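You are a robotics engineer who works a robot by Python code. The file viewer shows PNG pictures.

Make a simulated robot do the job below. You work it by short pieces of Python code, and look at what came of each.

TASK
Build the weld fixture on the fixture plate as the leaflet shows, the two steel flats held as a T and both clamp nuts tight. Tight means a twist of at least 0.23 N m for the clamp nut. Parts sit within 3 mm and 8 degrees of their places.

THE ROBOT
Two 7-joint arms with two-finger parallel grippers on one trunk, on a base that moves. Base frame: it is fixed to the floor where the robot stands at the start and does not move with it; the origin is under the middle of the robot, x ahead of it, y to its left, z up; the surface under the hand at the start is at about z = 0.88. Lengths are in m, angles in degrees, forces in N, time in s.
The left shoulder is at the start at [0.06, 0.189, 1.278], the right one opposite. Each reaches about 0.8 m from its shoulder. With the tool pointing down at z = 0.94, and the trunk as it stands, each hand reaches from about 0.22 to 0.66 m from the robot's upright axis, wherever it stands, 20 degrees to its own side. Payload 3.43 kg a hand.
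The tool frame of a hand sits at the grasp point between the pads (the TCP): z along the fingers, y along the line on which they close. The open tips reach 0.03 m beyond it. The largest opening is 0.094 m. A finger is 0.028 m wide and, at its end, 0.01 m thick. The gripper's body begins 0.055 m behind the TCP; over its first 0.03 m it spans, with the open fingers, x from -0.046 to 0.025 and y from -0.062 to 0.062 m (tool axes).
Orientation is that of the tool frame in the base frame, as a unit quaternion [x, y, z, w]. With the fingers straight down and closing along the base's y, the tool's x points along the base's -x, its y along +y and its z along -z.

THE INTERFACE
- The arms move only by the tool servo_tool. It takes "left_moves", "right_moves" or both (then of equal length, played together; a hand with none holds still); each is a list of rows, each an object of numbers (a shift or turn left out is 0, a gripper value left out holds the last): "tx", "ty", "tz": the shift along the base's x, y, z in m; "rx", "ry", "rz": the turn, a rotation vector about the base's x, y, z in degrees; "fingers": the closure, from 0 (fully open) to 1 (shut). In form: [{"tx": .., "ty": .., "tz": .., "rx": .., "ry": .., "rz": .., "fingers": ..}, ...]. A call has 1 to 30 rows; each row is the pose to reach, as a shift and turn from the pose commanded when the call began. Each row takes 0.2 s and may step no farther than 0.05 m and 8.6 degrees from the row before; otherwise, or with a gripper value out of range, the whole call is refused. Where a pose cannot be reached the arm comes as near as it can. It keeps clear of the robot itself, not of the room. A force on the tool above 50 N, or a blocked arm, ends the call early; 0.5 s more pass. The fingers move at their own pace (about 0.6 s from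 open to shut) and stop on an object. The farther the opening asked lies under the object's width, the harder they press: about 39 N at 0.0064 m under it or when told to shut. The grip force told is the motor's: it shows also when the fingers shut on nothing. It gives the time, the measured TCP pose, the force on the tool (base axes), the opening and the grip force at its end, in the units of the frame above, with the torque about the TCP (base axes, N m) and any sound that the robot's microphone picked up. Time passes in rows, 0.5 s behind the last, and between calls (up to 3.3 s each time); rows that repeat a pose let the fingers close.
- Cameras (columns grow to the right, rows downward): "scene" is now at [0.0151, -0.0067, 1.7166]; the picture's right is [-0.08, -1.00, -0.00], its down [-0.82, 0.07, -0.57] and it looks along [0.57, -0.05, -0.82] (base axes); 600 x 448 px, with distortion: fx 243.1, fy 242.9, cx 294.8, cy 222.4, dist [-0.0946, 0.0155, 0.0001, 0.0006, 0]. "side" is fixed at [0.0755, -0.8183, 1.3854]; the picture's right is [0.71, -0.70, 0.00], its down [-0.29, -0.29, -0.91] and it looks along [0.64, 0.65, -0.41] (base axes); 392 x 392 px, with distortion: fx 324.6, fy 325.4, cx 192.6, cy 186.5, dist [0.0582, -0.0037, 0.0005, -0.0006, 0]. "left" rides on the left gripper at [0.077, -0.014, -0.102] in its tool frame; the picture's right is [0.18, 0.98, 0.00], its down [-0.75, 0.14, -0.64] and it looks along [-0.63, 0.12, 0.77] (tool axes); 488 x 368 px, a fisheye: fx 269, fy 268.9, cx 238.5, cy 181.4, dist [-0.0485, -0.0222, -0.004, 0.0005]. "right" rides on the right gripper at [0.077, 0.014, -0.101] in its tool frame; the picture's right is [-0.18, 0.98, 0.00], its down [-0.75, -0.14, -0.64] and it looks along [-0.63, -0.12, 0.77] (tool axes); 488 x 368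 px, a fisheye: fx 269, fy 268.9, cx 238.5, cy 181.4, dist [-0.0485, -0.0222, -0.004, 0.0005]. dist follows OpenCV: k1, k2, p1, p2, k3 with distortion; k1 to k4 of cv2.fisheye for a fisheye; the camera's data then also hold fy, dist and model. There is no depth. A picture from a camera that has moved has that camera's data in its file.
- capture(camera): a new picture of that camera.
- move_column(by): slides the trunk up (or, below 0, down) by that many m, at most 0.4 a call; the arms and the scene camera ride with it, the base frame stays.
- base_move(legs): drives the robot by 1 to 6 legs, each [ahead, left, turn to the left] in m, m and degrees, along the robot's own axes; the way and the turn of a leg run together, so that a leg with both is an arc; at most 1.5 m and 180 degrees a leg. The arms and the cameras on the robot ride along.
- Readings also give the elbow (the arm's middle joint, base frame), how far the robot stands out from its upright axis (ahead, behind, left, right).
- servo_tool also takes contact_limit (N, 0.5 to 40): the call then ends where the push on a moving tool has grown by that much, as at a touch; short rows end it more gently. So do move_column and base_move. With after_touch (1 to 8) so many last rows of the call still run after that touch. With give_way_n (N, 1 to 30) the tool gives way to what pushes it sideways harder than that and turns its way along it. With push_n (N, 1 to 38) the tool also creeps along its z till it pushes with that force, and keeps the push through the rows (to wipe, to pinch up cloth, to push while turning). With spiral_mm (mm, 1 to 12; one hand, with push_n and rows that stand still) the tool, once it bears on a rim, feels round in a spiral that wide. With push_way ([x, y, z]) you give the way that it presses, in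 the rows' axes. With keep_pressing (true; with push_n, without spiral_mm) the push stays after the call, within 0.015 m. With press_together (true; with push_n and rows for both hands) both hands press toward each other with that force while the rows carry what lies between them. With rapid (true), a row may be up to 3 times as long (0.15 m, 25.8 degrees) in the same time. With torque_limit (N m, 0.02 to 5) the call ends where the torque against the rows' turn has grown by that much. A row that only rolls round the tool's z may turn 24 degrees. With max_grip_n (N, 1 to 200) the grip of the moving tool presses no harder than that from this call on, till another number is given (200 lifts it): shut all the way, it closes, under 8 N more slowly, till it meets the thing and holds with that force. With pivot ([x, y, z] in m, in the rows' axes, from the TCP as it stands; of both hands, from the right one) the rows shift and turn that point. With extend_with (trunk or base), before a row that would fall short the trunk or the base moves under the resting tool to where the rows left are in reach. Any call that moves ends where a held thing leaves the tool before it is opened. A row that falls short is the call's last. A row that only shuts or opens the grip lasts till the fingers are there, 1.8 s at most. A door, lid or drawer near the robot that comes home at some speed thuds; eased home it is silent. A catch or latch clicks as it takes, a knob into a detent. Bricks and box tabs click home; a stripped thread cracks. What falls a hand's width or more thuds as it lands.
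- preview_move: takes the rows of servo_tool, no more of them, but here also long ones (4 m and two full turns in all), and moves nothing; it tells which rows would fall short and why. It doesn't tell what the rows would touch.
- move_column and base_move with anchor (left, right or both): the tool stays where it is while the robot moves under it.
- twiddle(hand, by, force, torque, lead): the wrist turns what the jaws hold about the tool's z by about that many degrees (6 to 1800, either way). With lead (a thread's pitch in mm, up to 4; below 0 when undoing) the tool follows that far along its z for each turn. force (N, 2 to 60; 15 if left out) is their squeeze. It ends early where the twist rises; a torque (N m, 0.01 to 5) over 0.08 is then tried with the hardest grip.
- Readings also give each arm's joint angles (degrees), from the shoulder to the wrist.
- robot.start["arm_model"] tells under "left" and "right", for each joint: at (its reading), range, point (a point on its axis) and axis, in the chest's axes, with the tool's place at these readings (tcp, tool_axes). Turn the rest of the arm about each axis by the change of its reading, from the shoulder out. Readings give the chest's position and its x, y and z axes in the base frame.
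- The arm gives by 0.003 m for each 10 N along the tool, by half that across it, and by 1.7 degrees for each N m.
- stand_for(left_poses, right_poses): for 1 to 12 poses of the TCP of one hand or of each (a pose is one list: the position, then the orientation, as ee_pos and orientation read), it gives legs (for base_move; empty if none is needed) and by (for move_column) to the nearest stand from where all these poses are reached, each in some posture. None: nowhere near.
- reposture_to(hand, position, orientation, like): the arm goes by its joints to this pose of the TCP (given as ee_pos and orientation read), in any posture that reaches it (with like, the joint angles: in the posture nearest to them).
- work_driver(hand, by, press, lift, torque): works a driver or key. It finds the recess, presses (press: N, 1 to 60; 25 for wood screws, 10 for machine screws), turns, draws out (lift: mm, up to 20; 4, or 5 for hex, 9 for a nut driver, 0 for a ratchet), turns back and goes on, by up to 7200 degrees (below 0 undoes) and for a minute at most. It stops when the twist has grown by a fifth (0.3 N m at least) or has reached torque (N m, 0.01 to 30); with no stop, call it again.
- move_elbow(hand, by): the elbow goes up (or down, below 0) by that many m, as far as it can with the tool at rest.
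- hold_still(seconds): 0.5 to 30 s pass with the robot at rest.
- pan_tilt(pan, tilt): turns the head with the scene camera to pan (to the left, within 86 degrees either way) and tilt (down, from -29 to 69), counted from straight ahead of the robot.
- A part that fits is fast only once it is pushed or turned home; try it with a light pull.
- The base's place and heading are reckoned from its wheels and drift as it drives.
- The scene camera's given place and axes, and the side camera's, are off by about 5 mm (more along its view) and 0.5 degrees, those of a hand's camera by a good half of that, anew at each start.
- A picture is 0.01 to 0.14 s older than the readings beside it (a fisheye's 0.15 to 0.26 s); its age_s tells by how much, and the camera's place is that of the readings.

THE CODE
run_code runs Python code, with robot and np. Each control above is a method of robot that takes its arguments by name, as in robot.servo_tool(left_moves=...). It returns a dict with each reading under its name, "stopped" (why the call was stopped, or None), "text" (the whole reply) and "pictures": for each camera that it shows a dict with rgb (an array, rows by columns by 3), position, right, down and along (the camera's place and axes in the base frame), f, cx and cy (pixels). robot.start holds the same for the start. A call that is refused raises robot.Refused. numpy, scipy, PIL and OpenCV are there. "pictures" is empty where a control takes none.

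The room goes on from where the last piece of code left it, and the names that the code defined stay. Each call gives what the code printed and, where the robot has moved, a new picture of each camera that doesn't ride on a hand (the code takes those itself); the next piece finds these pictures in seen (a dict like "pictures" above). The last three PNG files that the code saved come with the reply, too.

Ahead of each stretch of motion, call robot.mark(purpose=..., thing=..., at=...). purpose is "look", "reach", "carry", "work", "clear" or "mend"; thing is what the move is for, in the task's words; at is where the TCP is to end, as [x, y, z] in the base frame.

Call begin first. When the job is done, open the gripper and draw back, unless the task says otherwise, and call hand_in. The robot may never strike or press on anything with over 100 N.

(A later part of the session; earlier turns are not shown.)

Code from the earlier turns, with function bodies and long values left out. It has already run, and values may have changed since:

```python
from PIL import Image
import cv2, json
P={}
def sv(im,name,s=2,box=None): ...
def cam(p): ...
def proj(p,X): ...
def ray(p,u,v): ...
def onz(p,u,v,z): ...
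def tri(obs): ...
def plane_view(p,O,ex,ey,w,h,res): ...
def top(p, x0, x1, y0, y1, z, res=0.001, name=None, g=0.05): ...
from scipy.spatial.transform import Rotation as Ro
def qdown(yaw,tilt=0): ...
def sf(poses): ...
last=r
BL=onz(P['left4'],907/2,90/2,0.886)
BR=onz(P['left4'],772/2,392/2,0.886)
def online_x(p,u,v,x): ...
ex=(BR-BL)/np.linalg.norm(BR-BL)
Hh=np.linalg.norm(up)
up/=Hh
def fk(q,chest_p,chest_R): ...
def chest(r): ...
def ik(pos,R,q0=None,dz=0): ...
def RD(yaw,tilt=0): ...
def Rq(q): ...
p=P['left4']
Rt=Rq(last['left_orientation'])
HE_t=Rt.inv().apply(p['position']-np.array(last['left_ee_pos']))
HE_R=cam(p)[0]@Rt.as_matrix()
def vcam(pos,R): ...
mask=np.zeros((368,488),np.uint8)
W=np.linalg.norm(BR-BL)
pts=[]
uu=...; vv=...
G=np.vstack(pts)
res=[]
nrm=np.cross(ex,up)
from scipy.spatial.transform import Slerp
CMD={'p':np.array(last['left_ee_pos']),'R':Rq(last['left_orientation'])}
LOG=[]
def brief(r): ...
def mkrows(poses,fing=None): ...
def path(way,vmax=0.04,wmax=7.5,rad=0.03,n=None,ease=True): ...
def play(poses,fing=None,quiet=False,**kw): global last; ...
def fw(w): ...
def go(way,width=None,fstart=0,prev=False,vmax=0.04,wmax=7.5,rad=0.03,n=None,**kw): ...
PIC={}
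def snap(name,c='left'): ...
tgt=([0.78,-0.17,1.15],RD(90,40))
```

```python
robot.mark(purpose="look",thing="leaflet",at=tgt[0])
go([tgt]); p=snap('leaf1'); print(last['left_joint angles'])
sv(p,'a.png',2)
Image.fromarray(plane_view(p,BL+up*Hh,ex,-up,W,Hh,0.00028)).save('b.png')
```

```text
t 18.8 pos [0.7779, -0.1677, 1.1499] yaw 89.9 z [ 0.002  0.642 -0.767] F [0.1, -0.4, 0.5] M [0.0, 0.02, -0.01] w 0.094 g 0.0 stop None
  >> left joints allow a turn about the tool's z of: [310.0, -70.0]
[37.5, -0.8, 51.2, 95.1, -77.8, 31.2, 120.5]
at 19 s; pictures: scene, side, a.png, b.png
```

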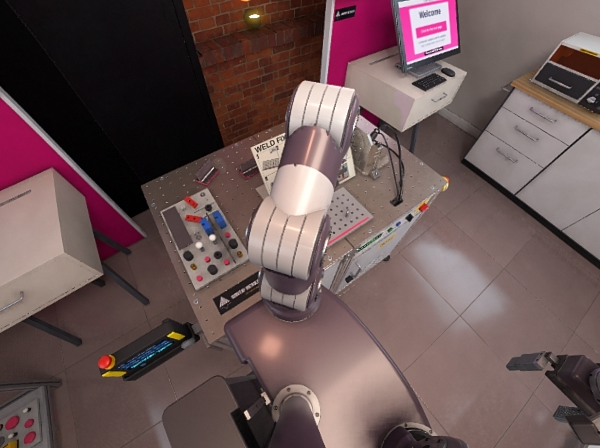

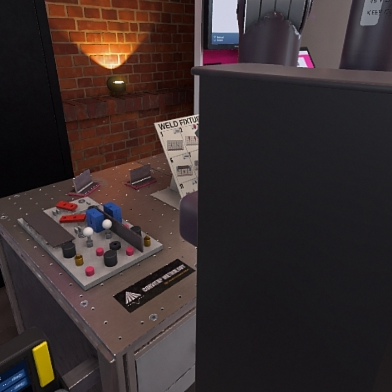

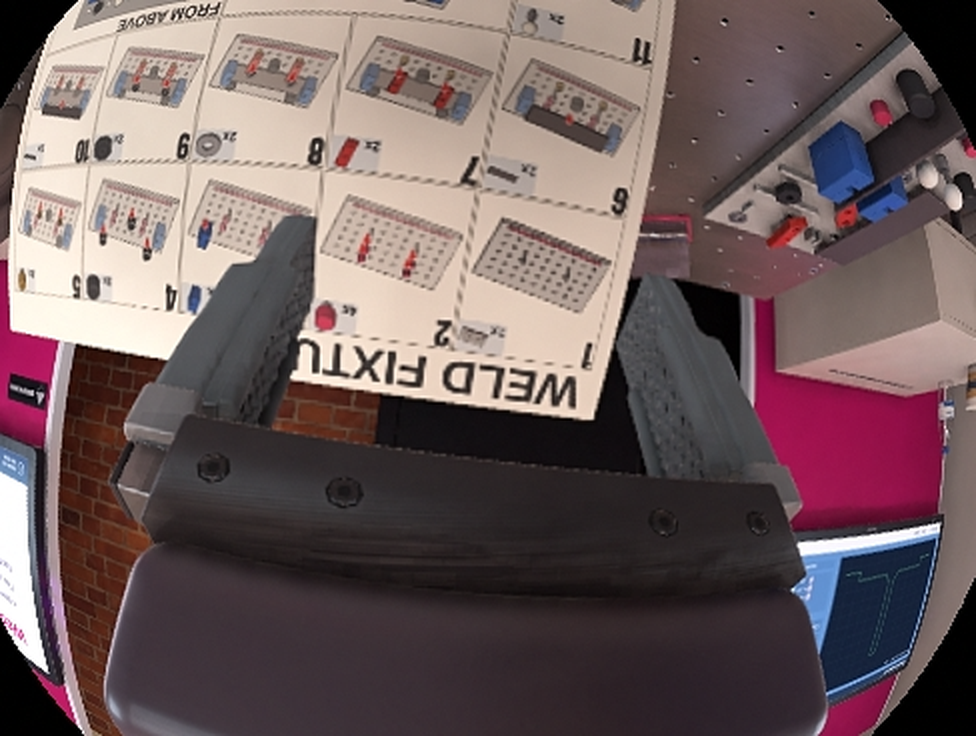

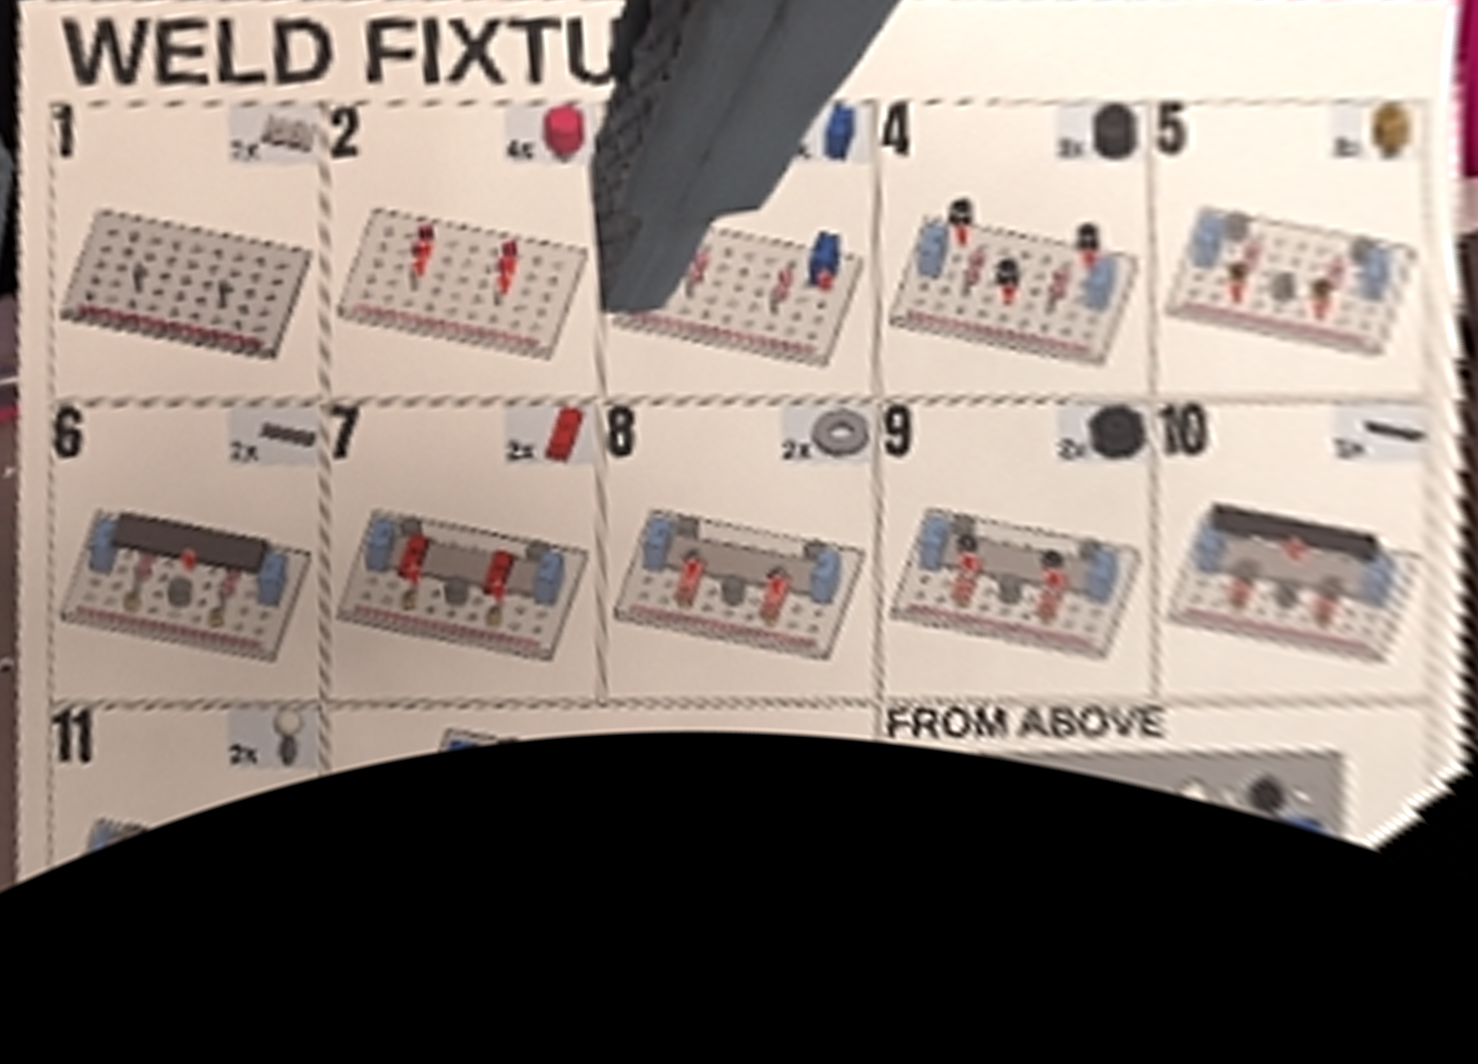

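```python
def cell(p,px0,py0,px1,py1,res=0.00008):
    return plane_view(p,BL+up*(Hh-py0*0.00028)+ex*px0*0.00028,ex,-up,(px1-px0)*0.00028,(py1-py0)*0.00028,res)
p=PIC['leaf1']
a=cell(p,50,180,610,380,0.0001); b=cell(p,600,180,1160,380,0.0001)
Image.fromarray(np.vstack([a,b])).save('a.png')
a=cell(p,50,480,610,680,0.0001); b=cell(p,600,480,1160,680,0.0001)
Image.fromarray(np.vstack([a,b])).save('b.png')
sv(p,'c.png',9,(380-30,15,488,140))
```

```text
at 19 s; pictures: a.png, b.png, c.png
```

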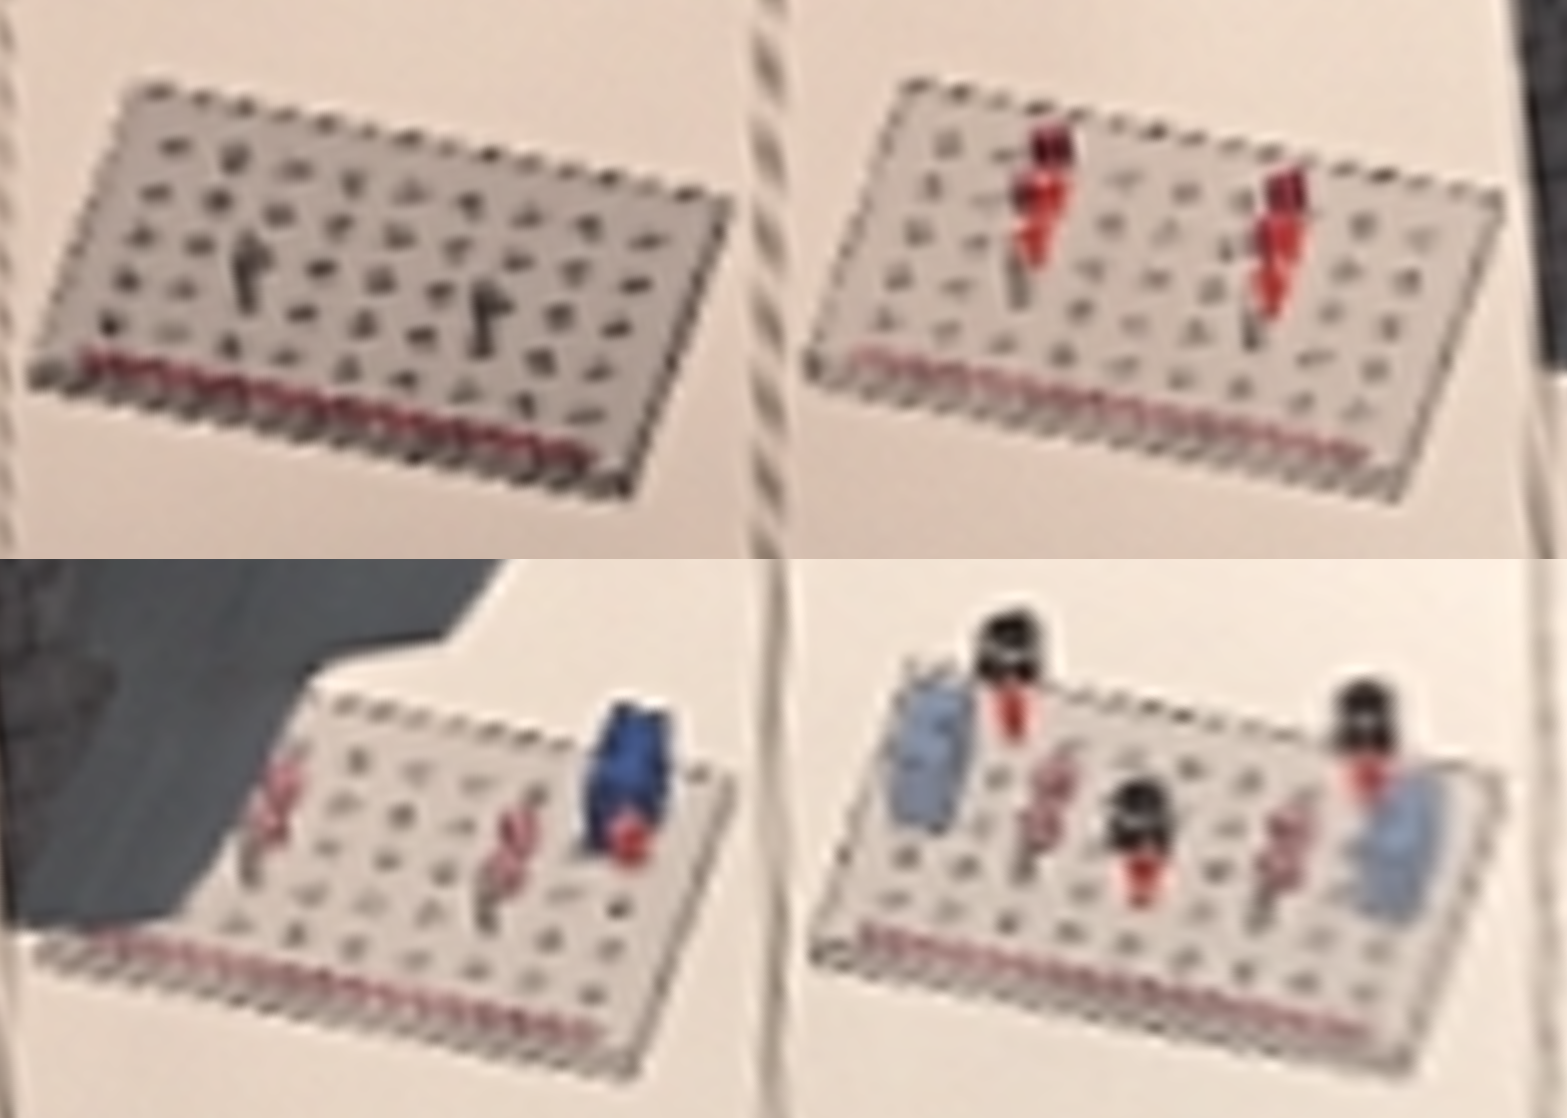

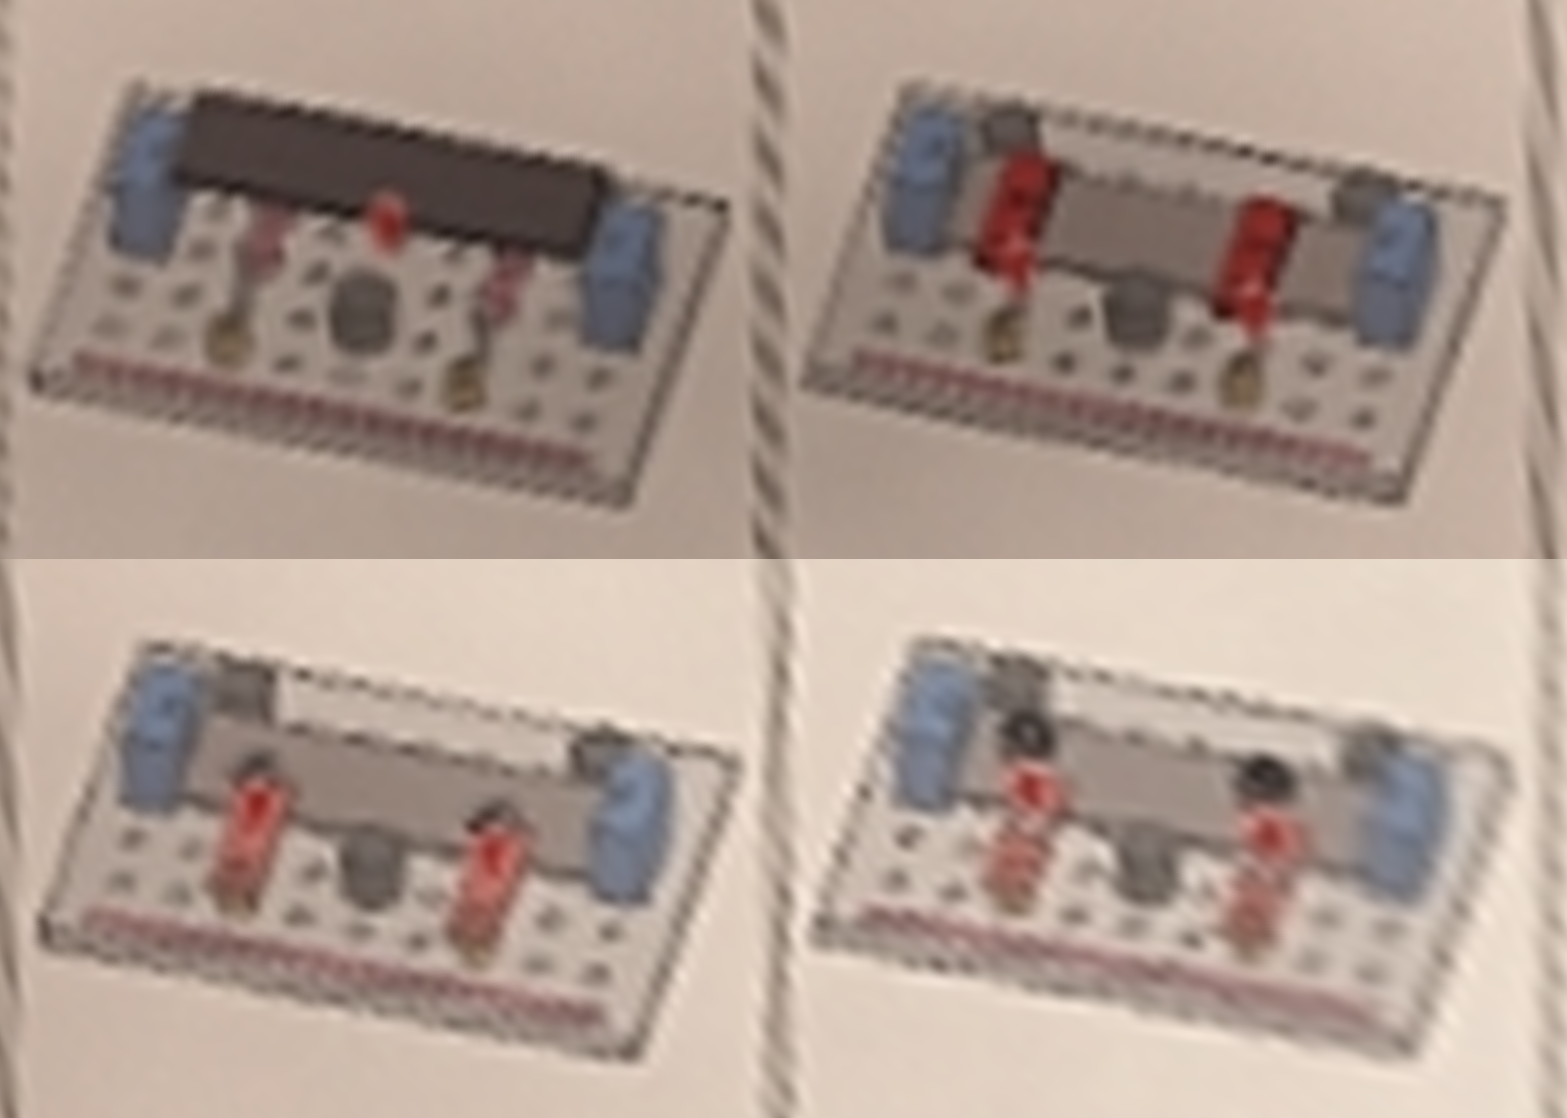

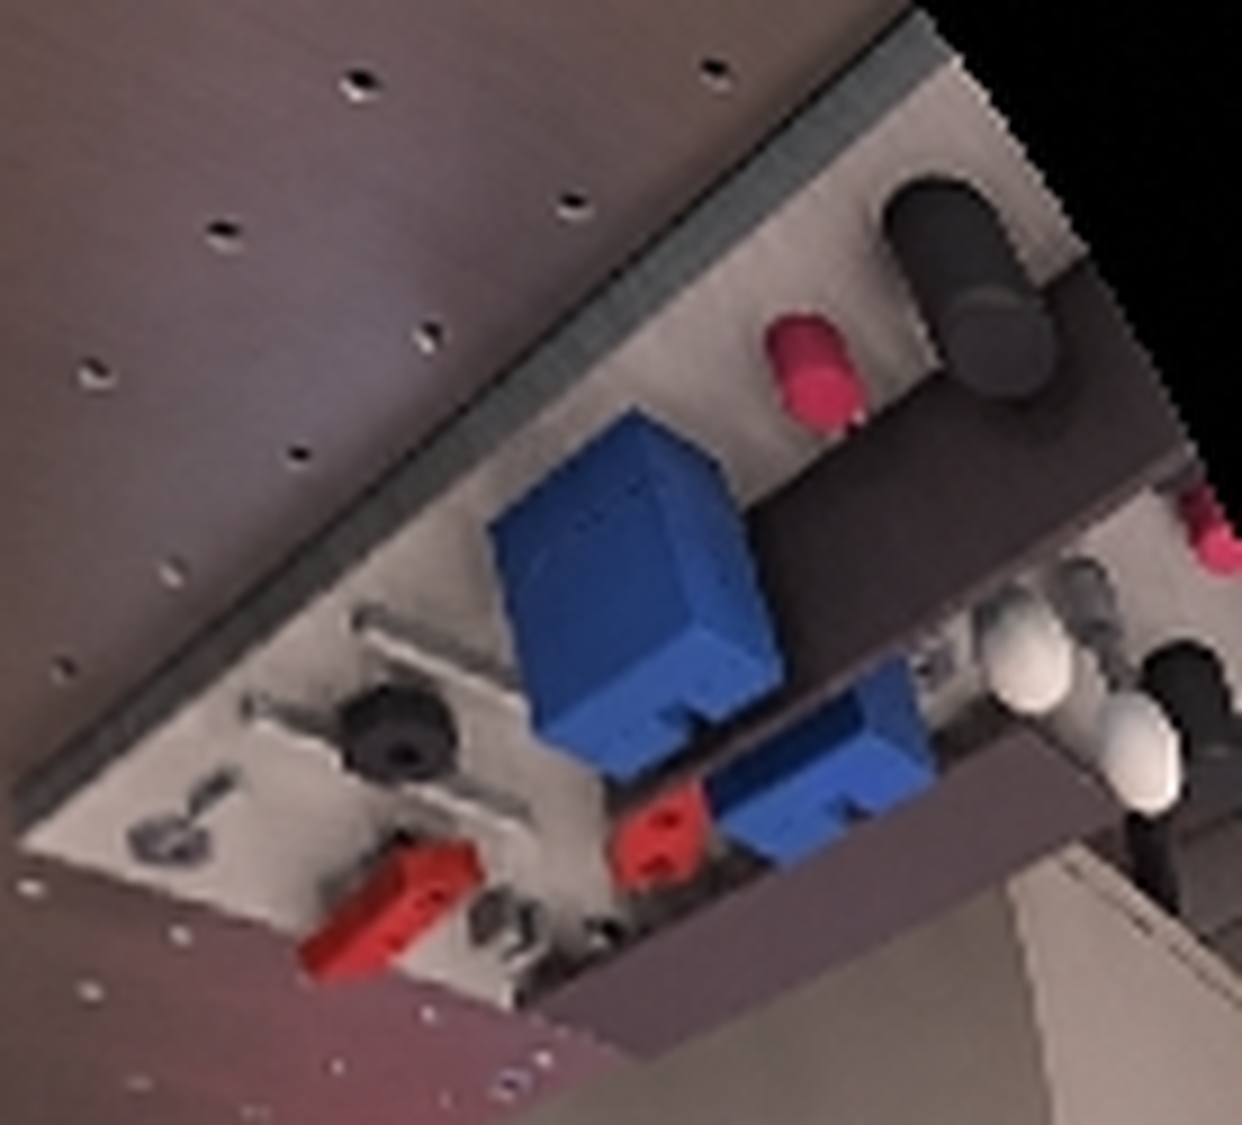

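```python
robot.mark(purpose="reach",thing="pink rest button",at=[0.325,-0.213,0.932])
go([([0.55,-0.175,1.12],RD(90,12)),([0.42,-0.18,1.06],RD(90))],rad=0.08)
p=snap('t1'); print(last['left_joint angles'])
sv(p,'a.png',2)
top(p,0.28,0.55,-0.27,0.18,0.90,0.0004,'b.png',0.05)
```

```text
t 21.6 pos [0.4174, -0.1784, 1.0612] yaw 89.7 z [ 0.001  0.004 -1.   ] F [-0.4, 0.1, -0.5] M [0.01, -0.03, -0.03] w 0.094 g 0.2 stop None
  >> left joints allow a turn about the tool's z of: [150.0, -190.0]
[107.8, 40.0, -6.8, 128.7, 0.9, 17.9, -19.3]
at 22 s; pictures: scene, side, a.png, b.png
```

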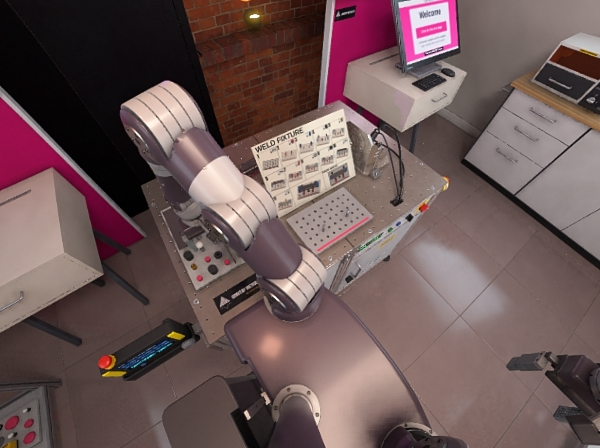

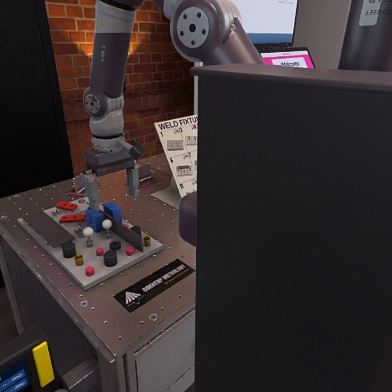

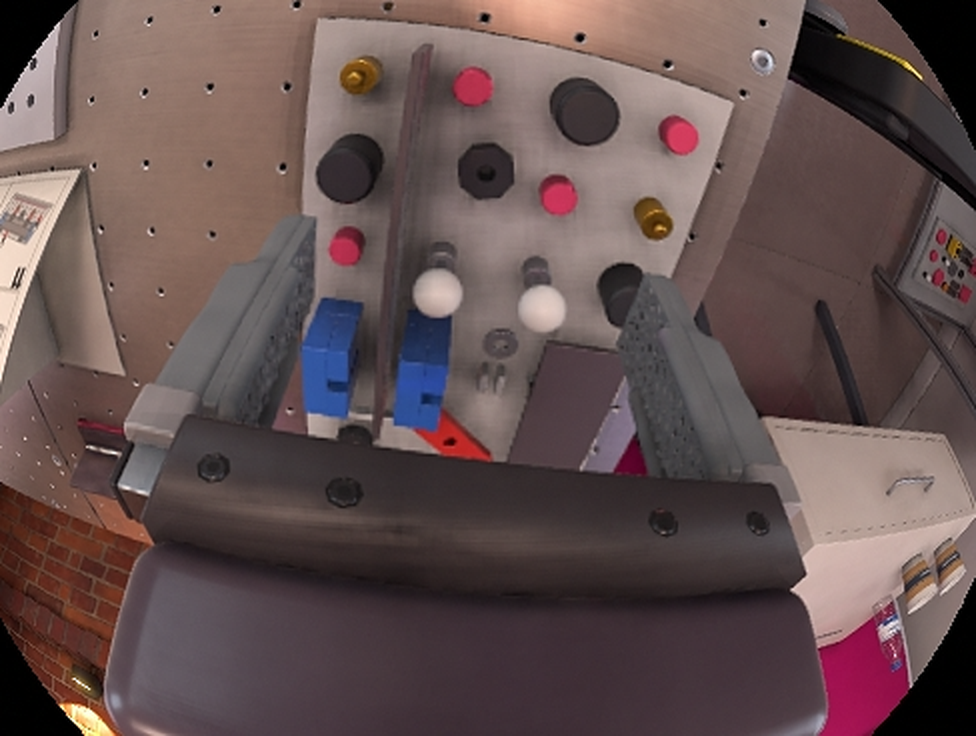

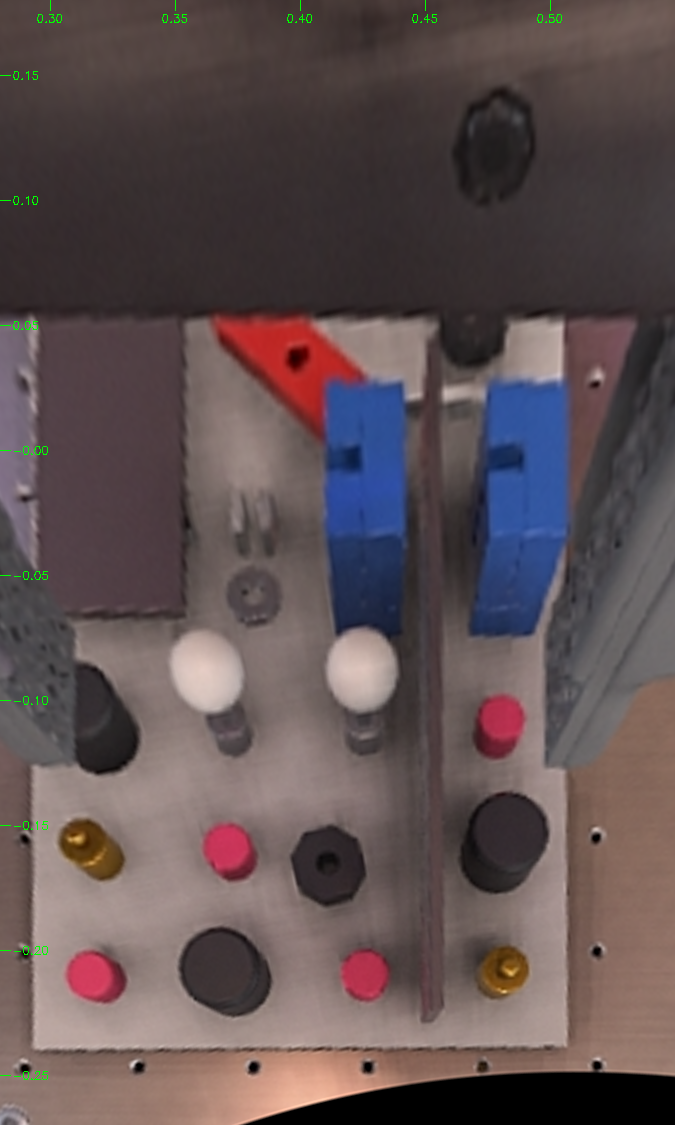

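```python
def sync():
    CMD['p']=np.array(last['left_ee_pos']); CMD['R']=Rq(last['left_orientation'])
def he(p): return (p['R'].inv().apply(p['position']-p['tcp'])*1000).round(1), np.degrees(Ro.from_matrix(HE_R.T@cam(p)[0]@p['R'].as_matrix()).as_rotvec()).round(2)
for k in PIC: print(k,he(PIC[k]))
sync()
go([([0.321,-0.211,0.985],RD(90))],width=0.040)
p=snap('t2'); print(last['left_joint angles'],he(p))
sv(p,'a.png',2)
top(p,0.28,0.53,-0.27,0.0,0.90,0.0003,'b.png',0.05)
```

```text
leaf1 (array([  77.9,  -16.2, -100.3]), array([0.35, 0.07, 0.12]))
t1 (array([  77.3,  -14.3, -100.3]), array([ 0.08, -0.05,  0.22]))
t 23.8 pos [0.3215, -0.2131, 0.9869] yaw 90.2 z [-0.003 -0.003 -1.   ] F [0.4, -0.1, -0.3] M [-0.02, -0.01, 0.04] w 0.0402 g 0.0 stop None
  >> left joints allow a turn about the tool's z of: [140.0, -210.0]
[124.5, 51.8, -2.4, 121.0, -1.1, 9.6, -33.7] (array([  76.8,  -15.2, -100.1]), array([0.08, 0.08, 0.06]))
at 24 s; pictures: scene, side, a.png, b.png
```

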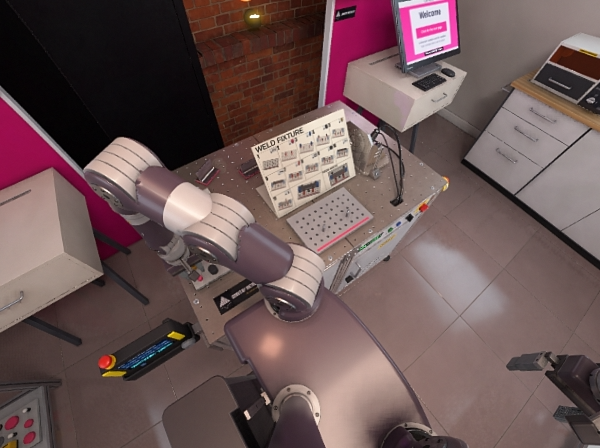

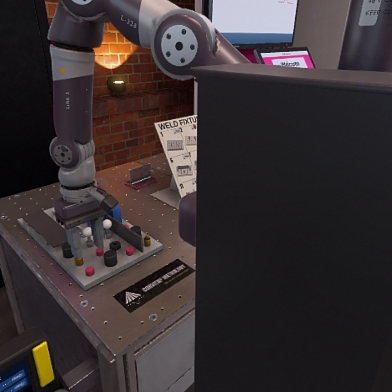

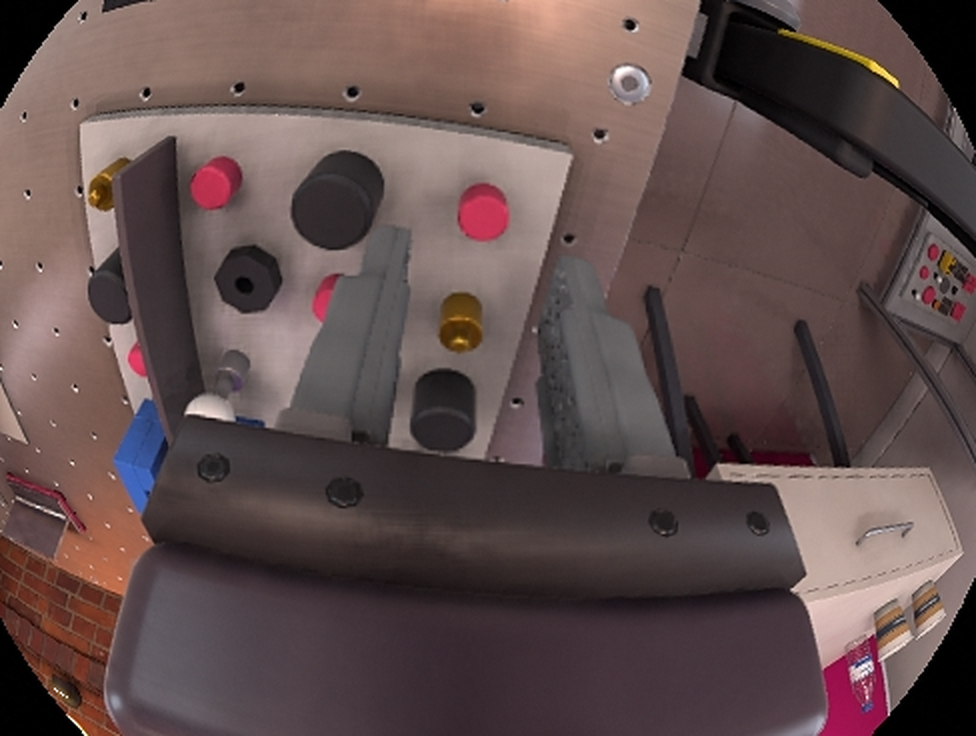

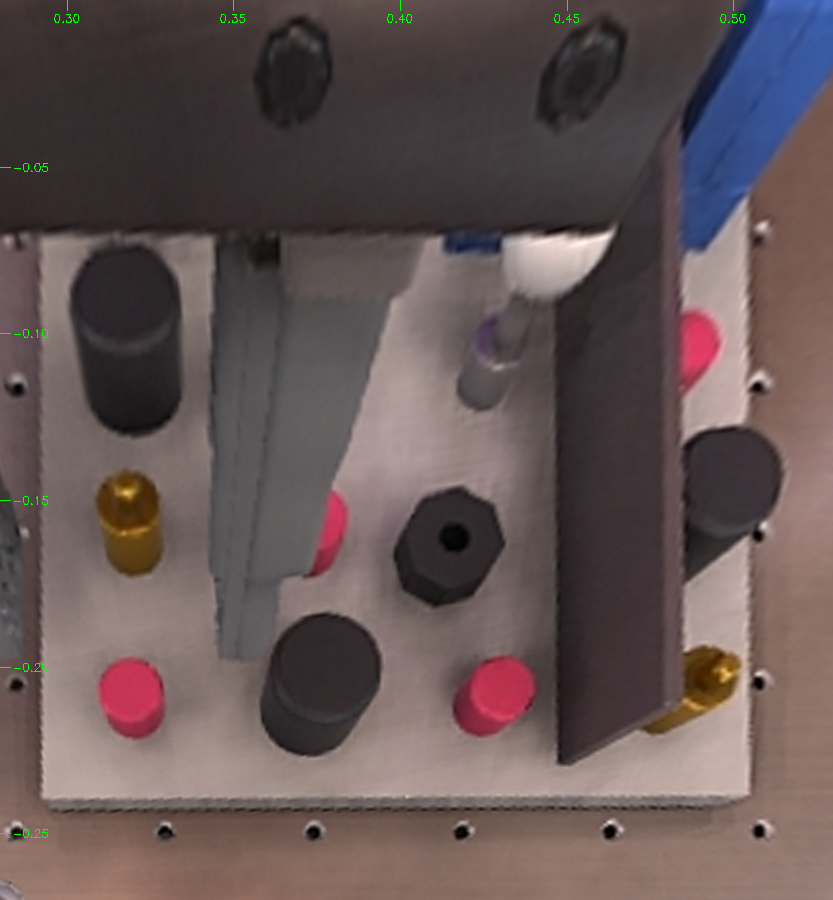

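```python
for i in range(3):
    r=robot.capture(camera='left'); print({k:r[k] for k in r if k in('time','left_ee_pos','left_orientation','left_joint angles','chest position','robot x, y, heading')}, r['pictures']['left']['position'],r['pictures']['left']['along'])
print(last['left_ee_pos'],last['left_orientation'],last['chest position'],last['chest axes'])
print(fk(last['left_joint angles'],*chest(last))[0])
a,b=PIC['t1'],PIC['t2']
def h(u,v): return (u/2-0.25,v/2-0.25)
for n,pa,pb in [('cornerL',(733,100),(572,151)),('cornerR',(316,17),(80,122)),('nut hole',(486,174),(245,285)),('screw',(762,61),(629,84)),('hole1',(484,17),(238,89)),('hole2',(580,37),(352,93)),('hole3',(667,64),(477,108)),('hole4',(743,93),(600,135)),('hole5',(718,165),(568,238))]:
    X,e=tri([(a,*h(*pa)),(b,*h(*pb))]); print(n,X.round(4),e)
```

```text
{} [ 0.3372 -0.2896  1.0872] [-0.1205  0.6288 -0.7682]
{} [ 0.3372 -0.2896  1.0872] [-0.1205  0.6288 -0.7682]
{} [ 0.3372 -0.2896  1.0872] [-0.1205  0.6288 -0.7682]
[0.3215, -0.2131, 0.9869] [0.708, -0.706, 0.0, 0.002] [0.4613, -0.6876, 1.2777] [[1.0, 0.0066, 0.0006], [-0.0066, 1.0, -0.0009], [-0.0006, 0.0009, 1.0]]
[ 0.32013153 -0.2138832   0.98646908]
cornerL [ 0.2926 -0.2404  0.8977] [array([0.1, 0.3]), array([-0.2, -0.4])]
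cornerR [ 0.5087 -0.2382  0.8952] [array([0.1, 0.3]), array([-0.1, -0.3])]
nut hole [ 0.4115 -0.1681  0.9099] [array([0. , 0.1]), array([-0. , -0.1])]
screw [ 0.2748 -0.2706  0.8845] [array([0.1, 0.3]), array([-0.1, -0.4])]
hole1 [ 0.4268 -0.2456  0.882 ] [array([0.1, 0.6]), array([-0.2, -0.7])]
hole2 [ 0.3776 -0.2459  0.8825] [array([0.1, 0.5]), array([-0.2, -0.6])]
hole3 [ 0.3288 -0.2459  0.882 ] [array([0. , 0.1]), array([-0. , -0.1])]
hole4 [ 0.28   -0.2461  0.883 ] [array([0.1, 0.3]), array([-0.2, -0.4])]
hole5 [ 0.2803 -0.1977  0.8824] [array([0.1, 0.2]), array([-0.1, -0.3])]
at 24 s; pictures: none, as the robot has not moved
```

```python
from scipy.ndimage import map_coordinates, gaussian_filter
from scipy.optimize import minimize
def samp(p,X):
    if '_f' not in p: p['_f']=p['rgb'].astype(np.float32)
    uv=proj(p,X); return np.stack([map_coordinates(p['_f'][...,c],[uv[...,1],uv[...,0]],order=1,mode='nearest') for c in range(3)],-1)
def ringscore(p,c,r,angs,dr=0.0006):
    d=np.stack([np.cos(angs),np.sin(angs),0*angs],1)
    a=samp(p,c+d*(r-dr)); b=samp(p,c+d*(r+dr))
    return np.mean(np.sqrt(np.linalg.norm(a-b,axis=1)))
def cylscore(p,c,r,zb,dr=0.0006):
    # top circle, and the near arc of the foot
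    angs=np.linspace(0,2*np.pi,72,endpoint=False)
    s=ringscore(p,c,r,angs,dr)
    if zb is not None:
        v=p['position']-c; a0=np.arctan2(v[1],v[0])
        s+=0.4*ringscore(p,np.r_[c[:2],zb],r,a0+np.linspace(-1.3,1.3,30),dr)
    return s
def fitcyl(ps,c0,r0,zb=None,fixz=False,fixr=False):
    c0=np.array(c0,float); best=None
    def un(v): return c0+np.array([v[0],v[1],0 if fixz else v[2]])*1e-3, r0+(0 if fixr else v[3]*1e-3)
    for dx,dy in [(0,0),(1.5,0),(-1.5,0),(0,1.5),(0,-1.5)]:
        v=np.array([dx,dy,0,0.])
        for dr in (0.0012,0.0006):
            f=lambda v:-sum(cylscore(p,*un(v),zb,dr) for p in ps)
            s=minimize(f,v,method='Nelder-Mead',options=dict(initial_simplex=v+np.vstack([np.zeros(4),np.eye(4)*0.7]),xatol=0.02,fatol=1e-3)); v=s.x
        if best is None or s.fun<best.fun: best=s
    c,r=un(best.x); return c,r,-best.fun/len(ps)
def draw(p,items,name,s=3,box=None):
    im=cv2.resize(p['rgb'],None,fx=s,fy=s,interpolation=cv2.INTER_CUBIC)
    for it in items:
        uv=(proj(p,np.array(it))+0.5)*s-0.5
        if uv.min()<-5000: continue
        cv2.polylines(im,[np.int32(uv*16)],False,(0,255,0),1,cv2.LINE_AA,4)
    if box: im=im[int(box[1]*s):int(box[3]*s),int(box[0]*s):int(box[2]*s)]
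    if name: Image.fromarray(im).save(name)
    return im
def circle(c,r,n=40):
    a=np.linspace(0,2*np.pi,n); return np.array(c)+r*np.stack([np.cos(a),np.sin(a),0*a],1)
its=[]
for n,c,r in [('pA',(0.319,-0.212,0.909),0.009),('pC',(0.426,-0.212,0.909),0.009),('k2',(0.373,-0.212,0.927),0.014),('br1',(0.319,-0.162,0.917),0.008)]:
    c,r,s=fitcyl([a,b],c,r,0.8965); print(n,c.round(4),round(r,4),round(s,1)); its+=[circle(c,r),circle(np.r_[c[:2],0.8965],r)]
draw(a,its,'a.png',5,(140,0,380,180)); draw(b,its,'b.png',5,(40,40,300,220));
```

```text
pA [ 0.3201 -0.2113  0.9101] 0.0091 10.2
pC [ 0.4258 -0.2111  0.9095] 0.0087 9.3
k2 [ 0.373  -0.2111  0.9223] 0.0148 12.0
br1 [ 0.3199 -0.1624  0.9166] 0.0083 11.3
at 24 s; pictures: a.png, b.png
```

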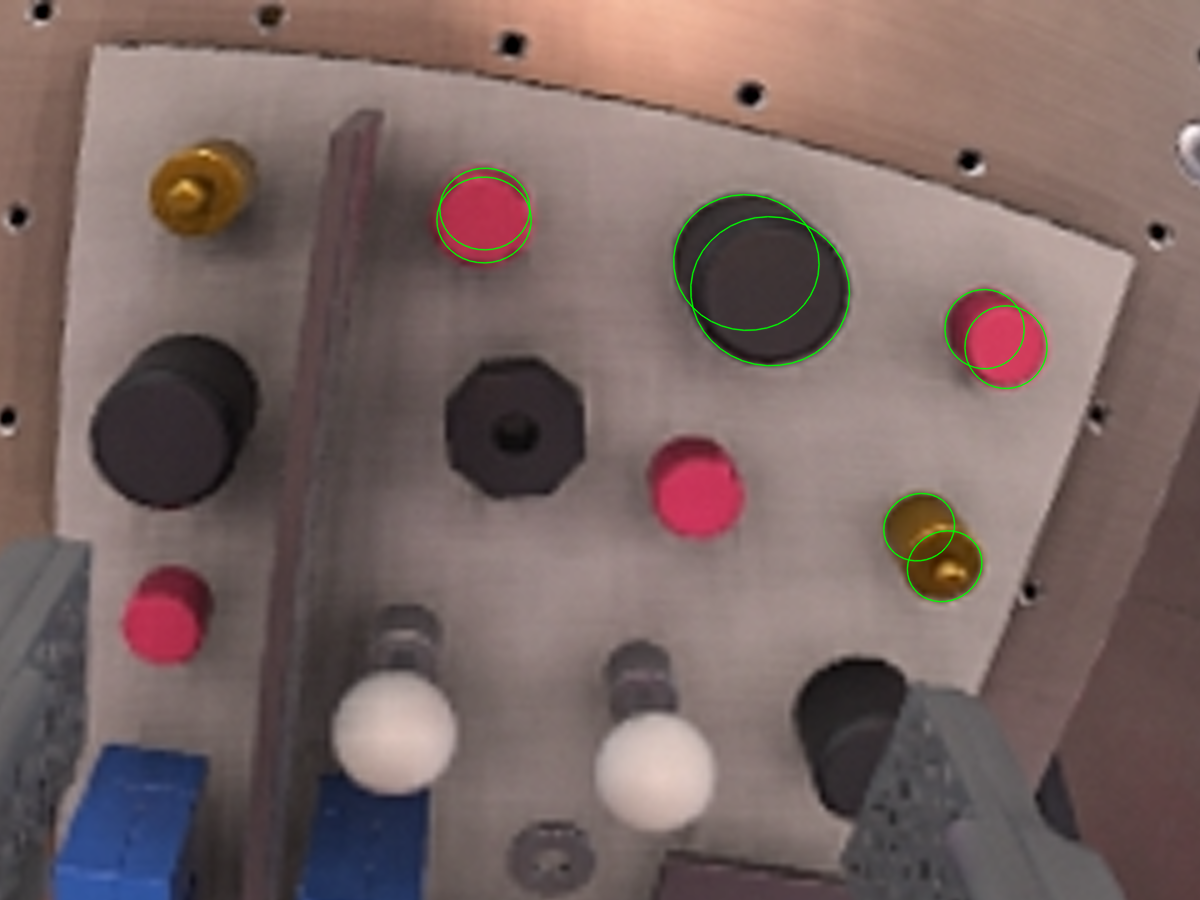

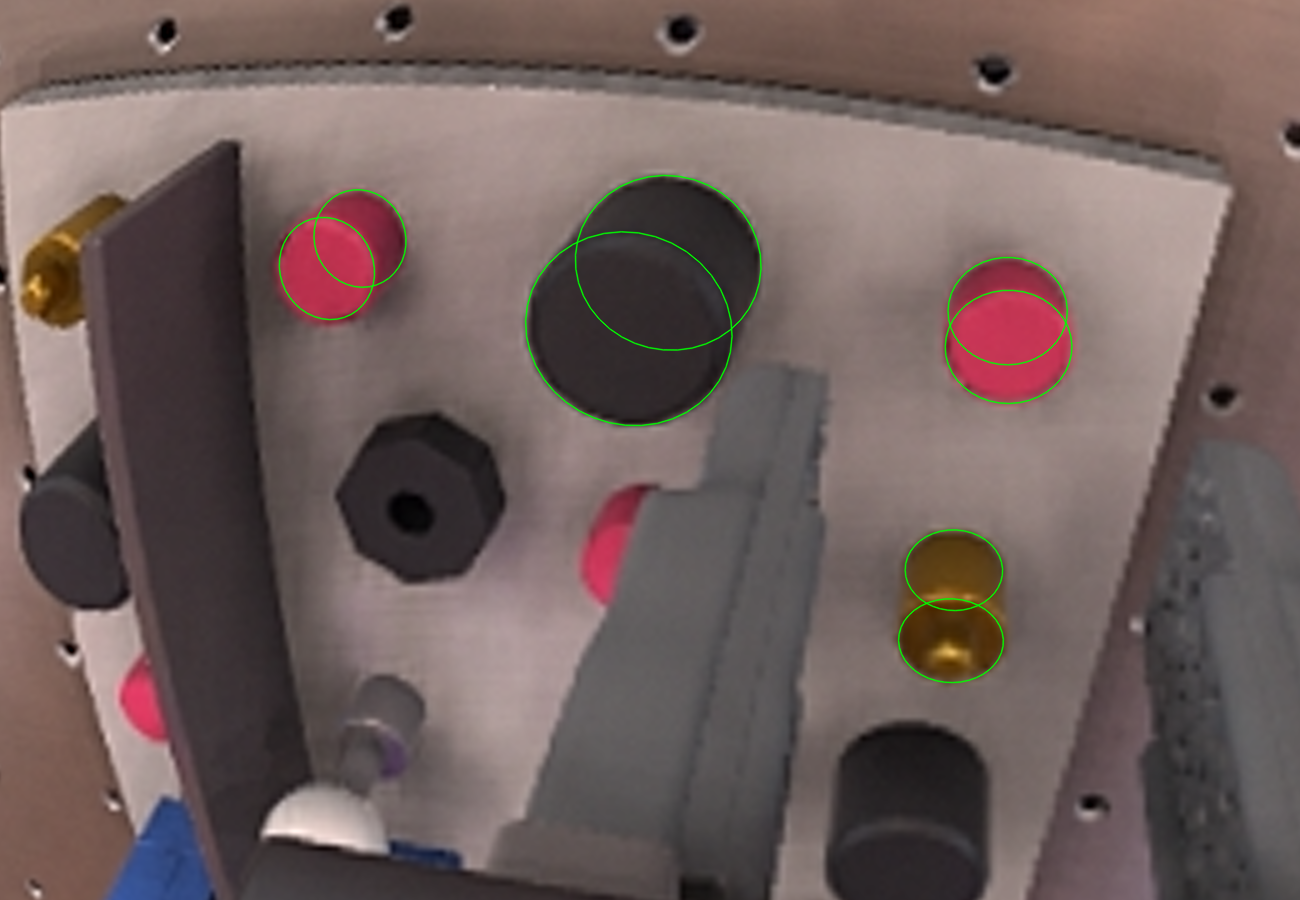

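```python
HE_t=np.array([0.0772,-0.0145,-0.1003])
# nominal camera in the tool frame
HE_R=Ro.from_matrix(np.array([cam(p)[0]@p['R'].as_matrix() for p in PIC.values()])).mean().as_matrix()
def tcam(p,t=None,R=None):
    d=dict(p); R=HE_R if R is None else R; d.update(position=HE_t if t is None else t,right=R[0],down=R[1],along=R[2]); return d
def fingers(w):
    L=[]
    for s in (-1,1):
        y0=s*w/2;y1=s*(w/2+0.01)
        L+=[[[.014,y0,-.03],[.014,y0,0],[.014,y0,.03],[-.014,y0,.03],[-.014,y0,0],[-.014,y0,-.03]],[[.014,y0,.03],[.014,y1,.03],[.014,y1,0.01]]]
    return L
i1=draw(tcam(a),fingers(a['w']),None,4,(70,90,410,250)); i2=draw(tcam(b),fingers(b['w']),None,4,(70,90,410,250))
Image.fromarray(np.vstack([i1,i2])).save('a.png')
def zoom(p,cx,cy,hw=20,s=16):
    im=cv2.resize(p['rgb'][cy-hw:cy+hw,cx-hw:cx+hw],None,fx=s,fy=s,interpolation=cv2.INTER_CUBIC)
    for k in range(0,2*hw,5):
        q=int((k+0.5)*s); cv2.line(im,(q,0),(q,8),(0,255,0)); cv2.line(im,(0,q),(8,q),(0,255,0))
        cv2.putText(im,str(cx-hw+k),(q-12,20),0,0.4,(0,255,0)); cv2.putText(im,str(cy-hw+k),(10,q+4),0,0.4,(0,255,0))
    return im
Image.fromarray(np.vstack([np.hstack([zoom(PIC['leaf1'],145,122),zoom(P['left4'],325,152)]),np.hstack([zoom(b,195,128),zoom(b,287,145)])])).save('b.png')
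```

```text
at 24 s; pictures: a.png, b.png
```

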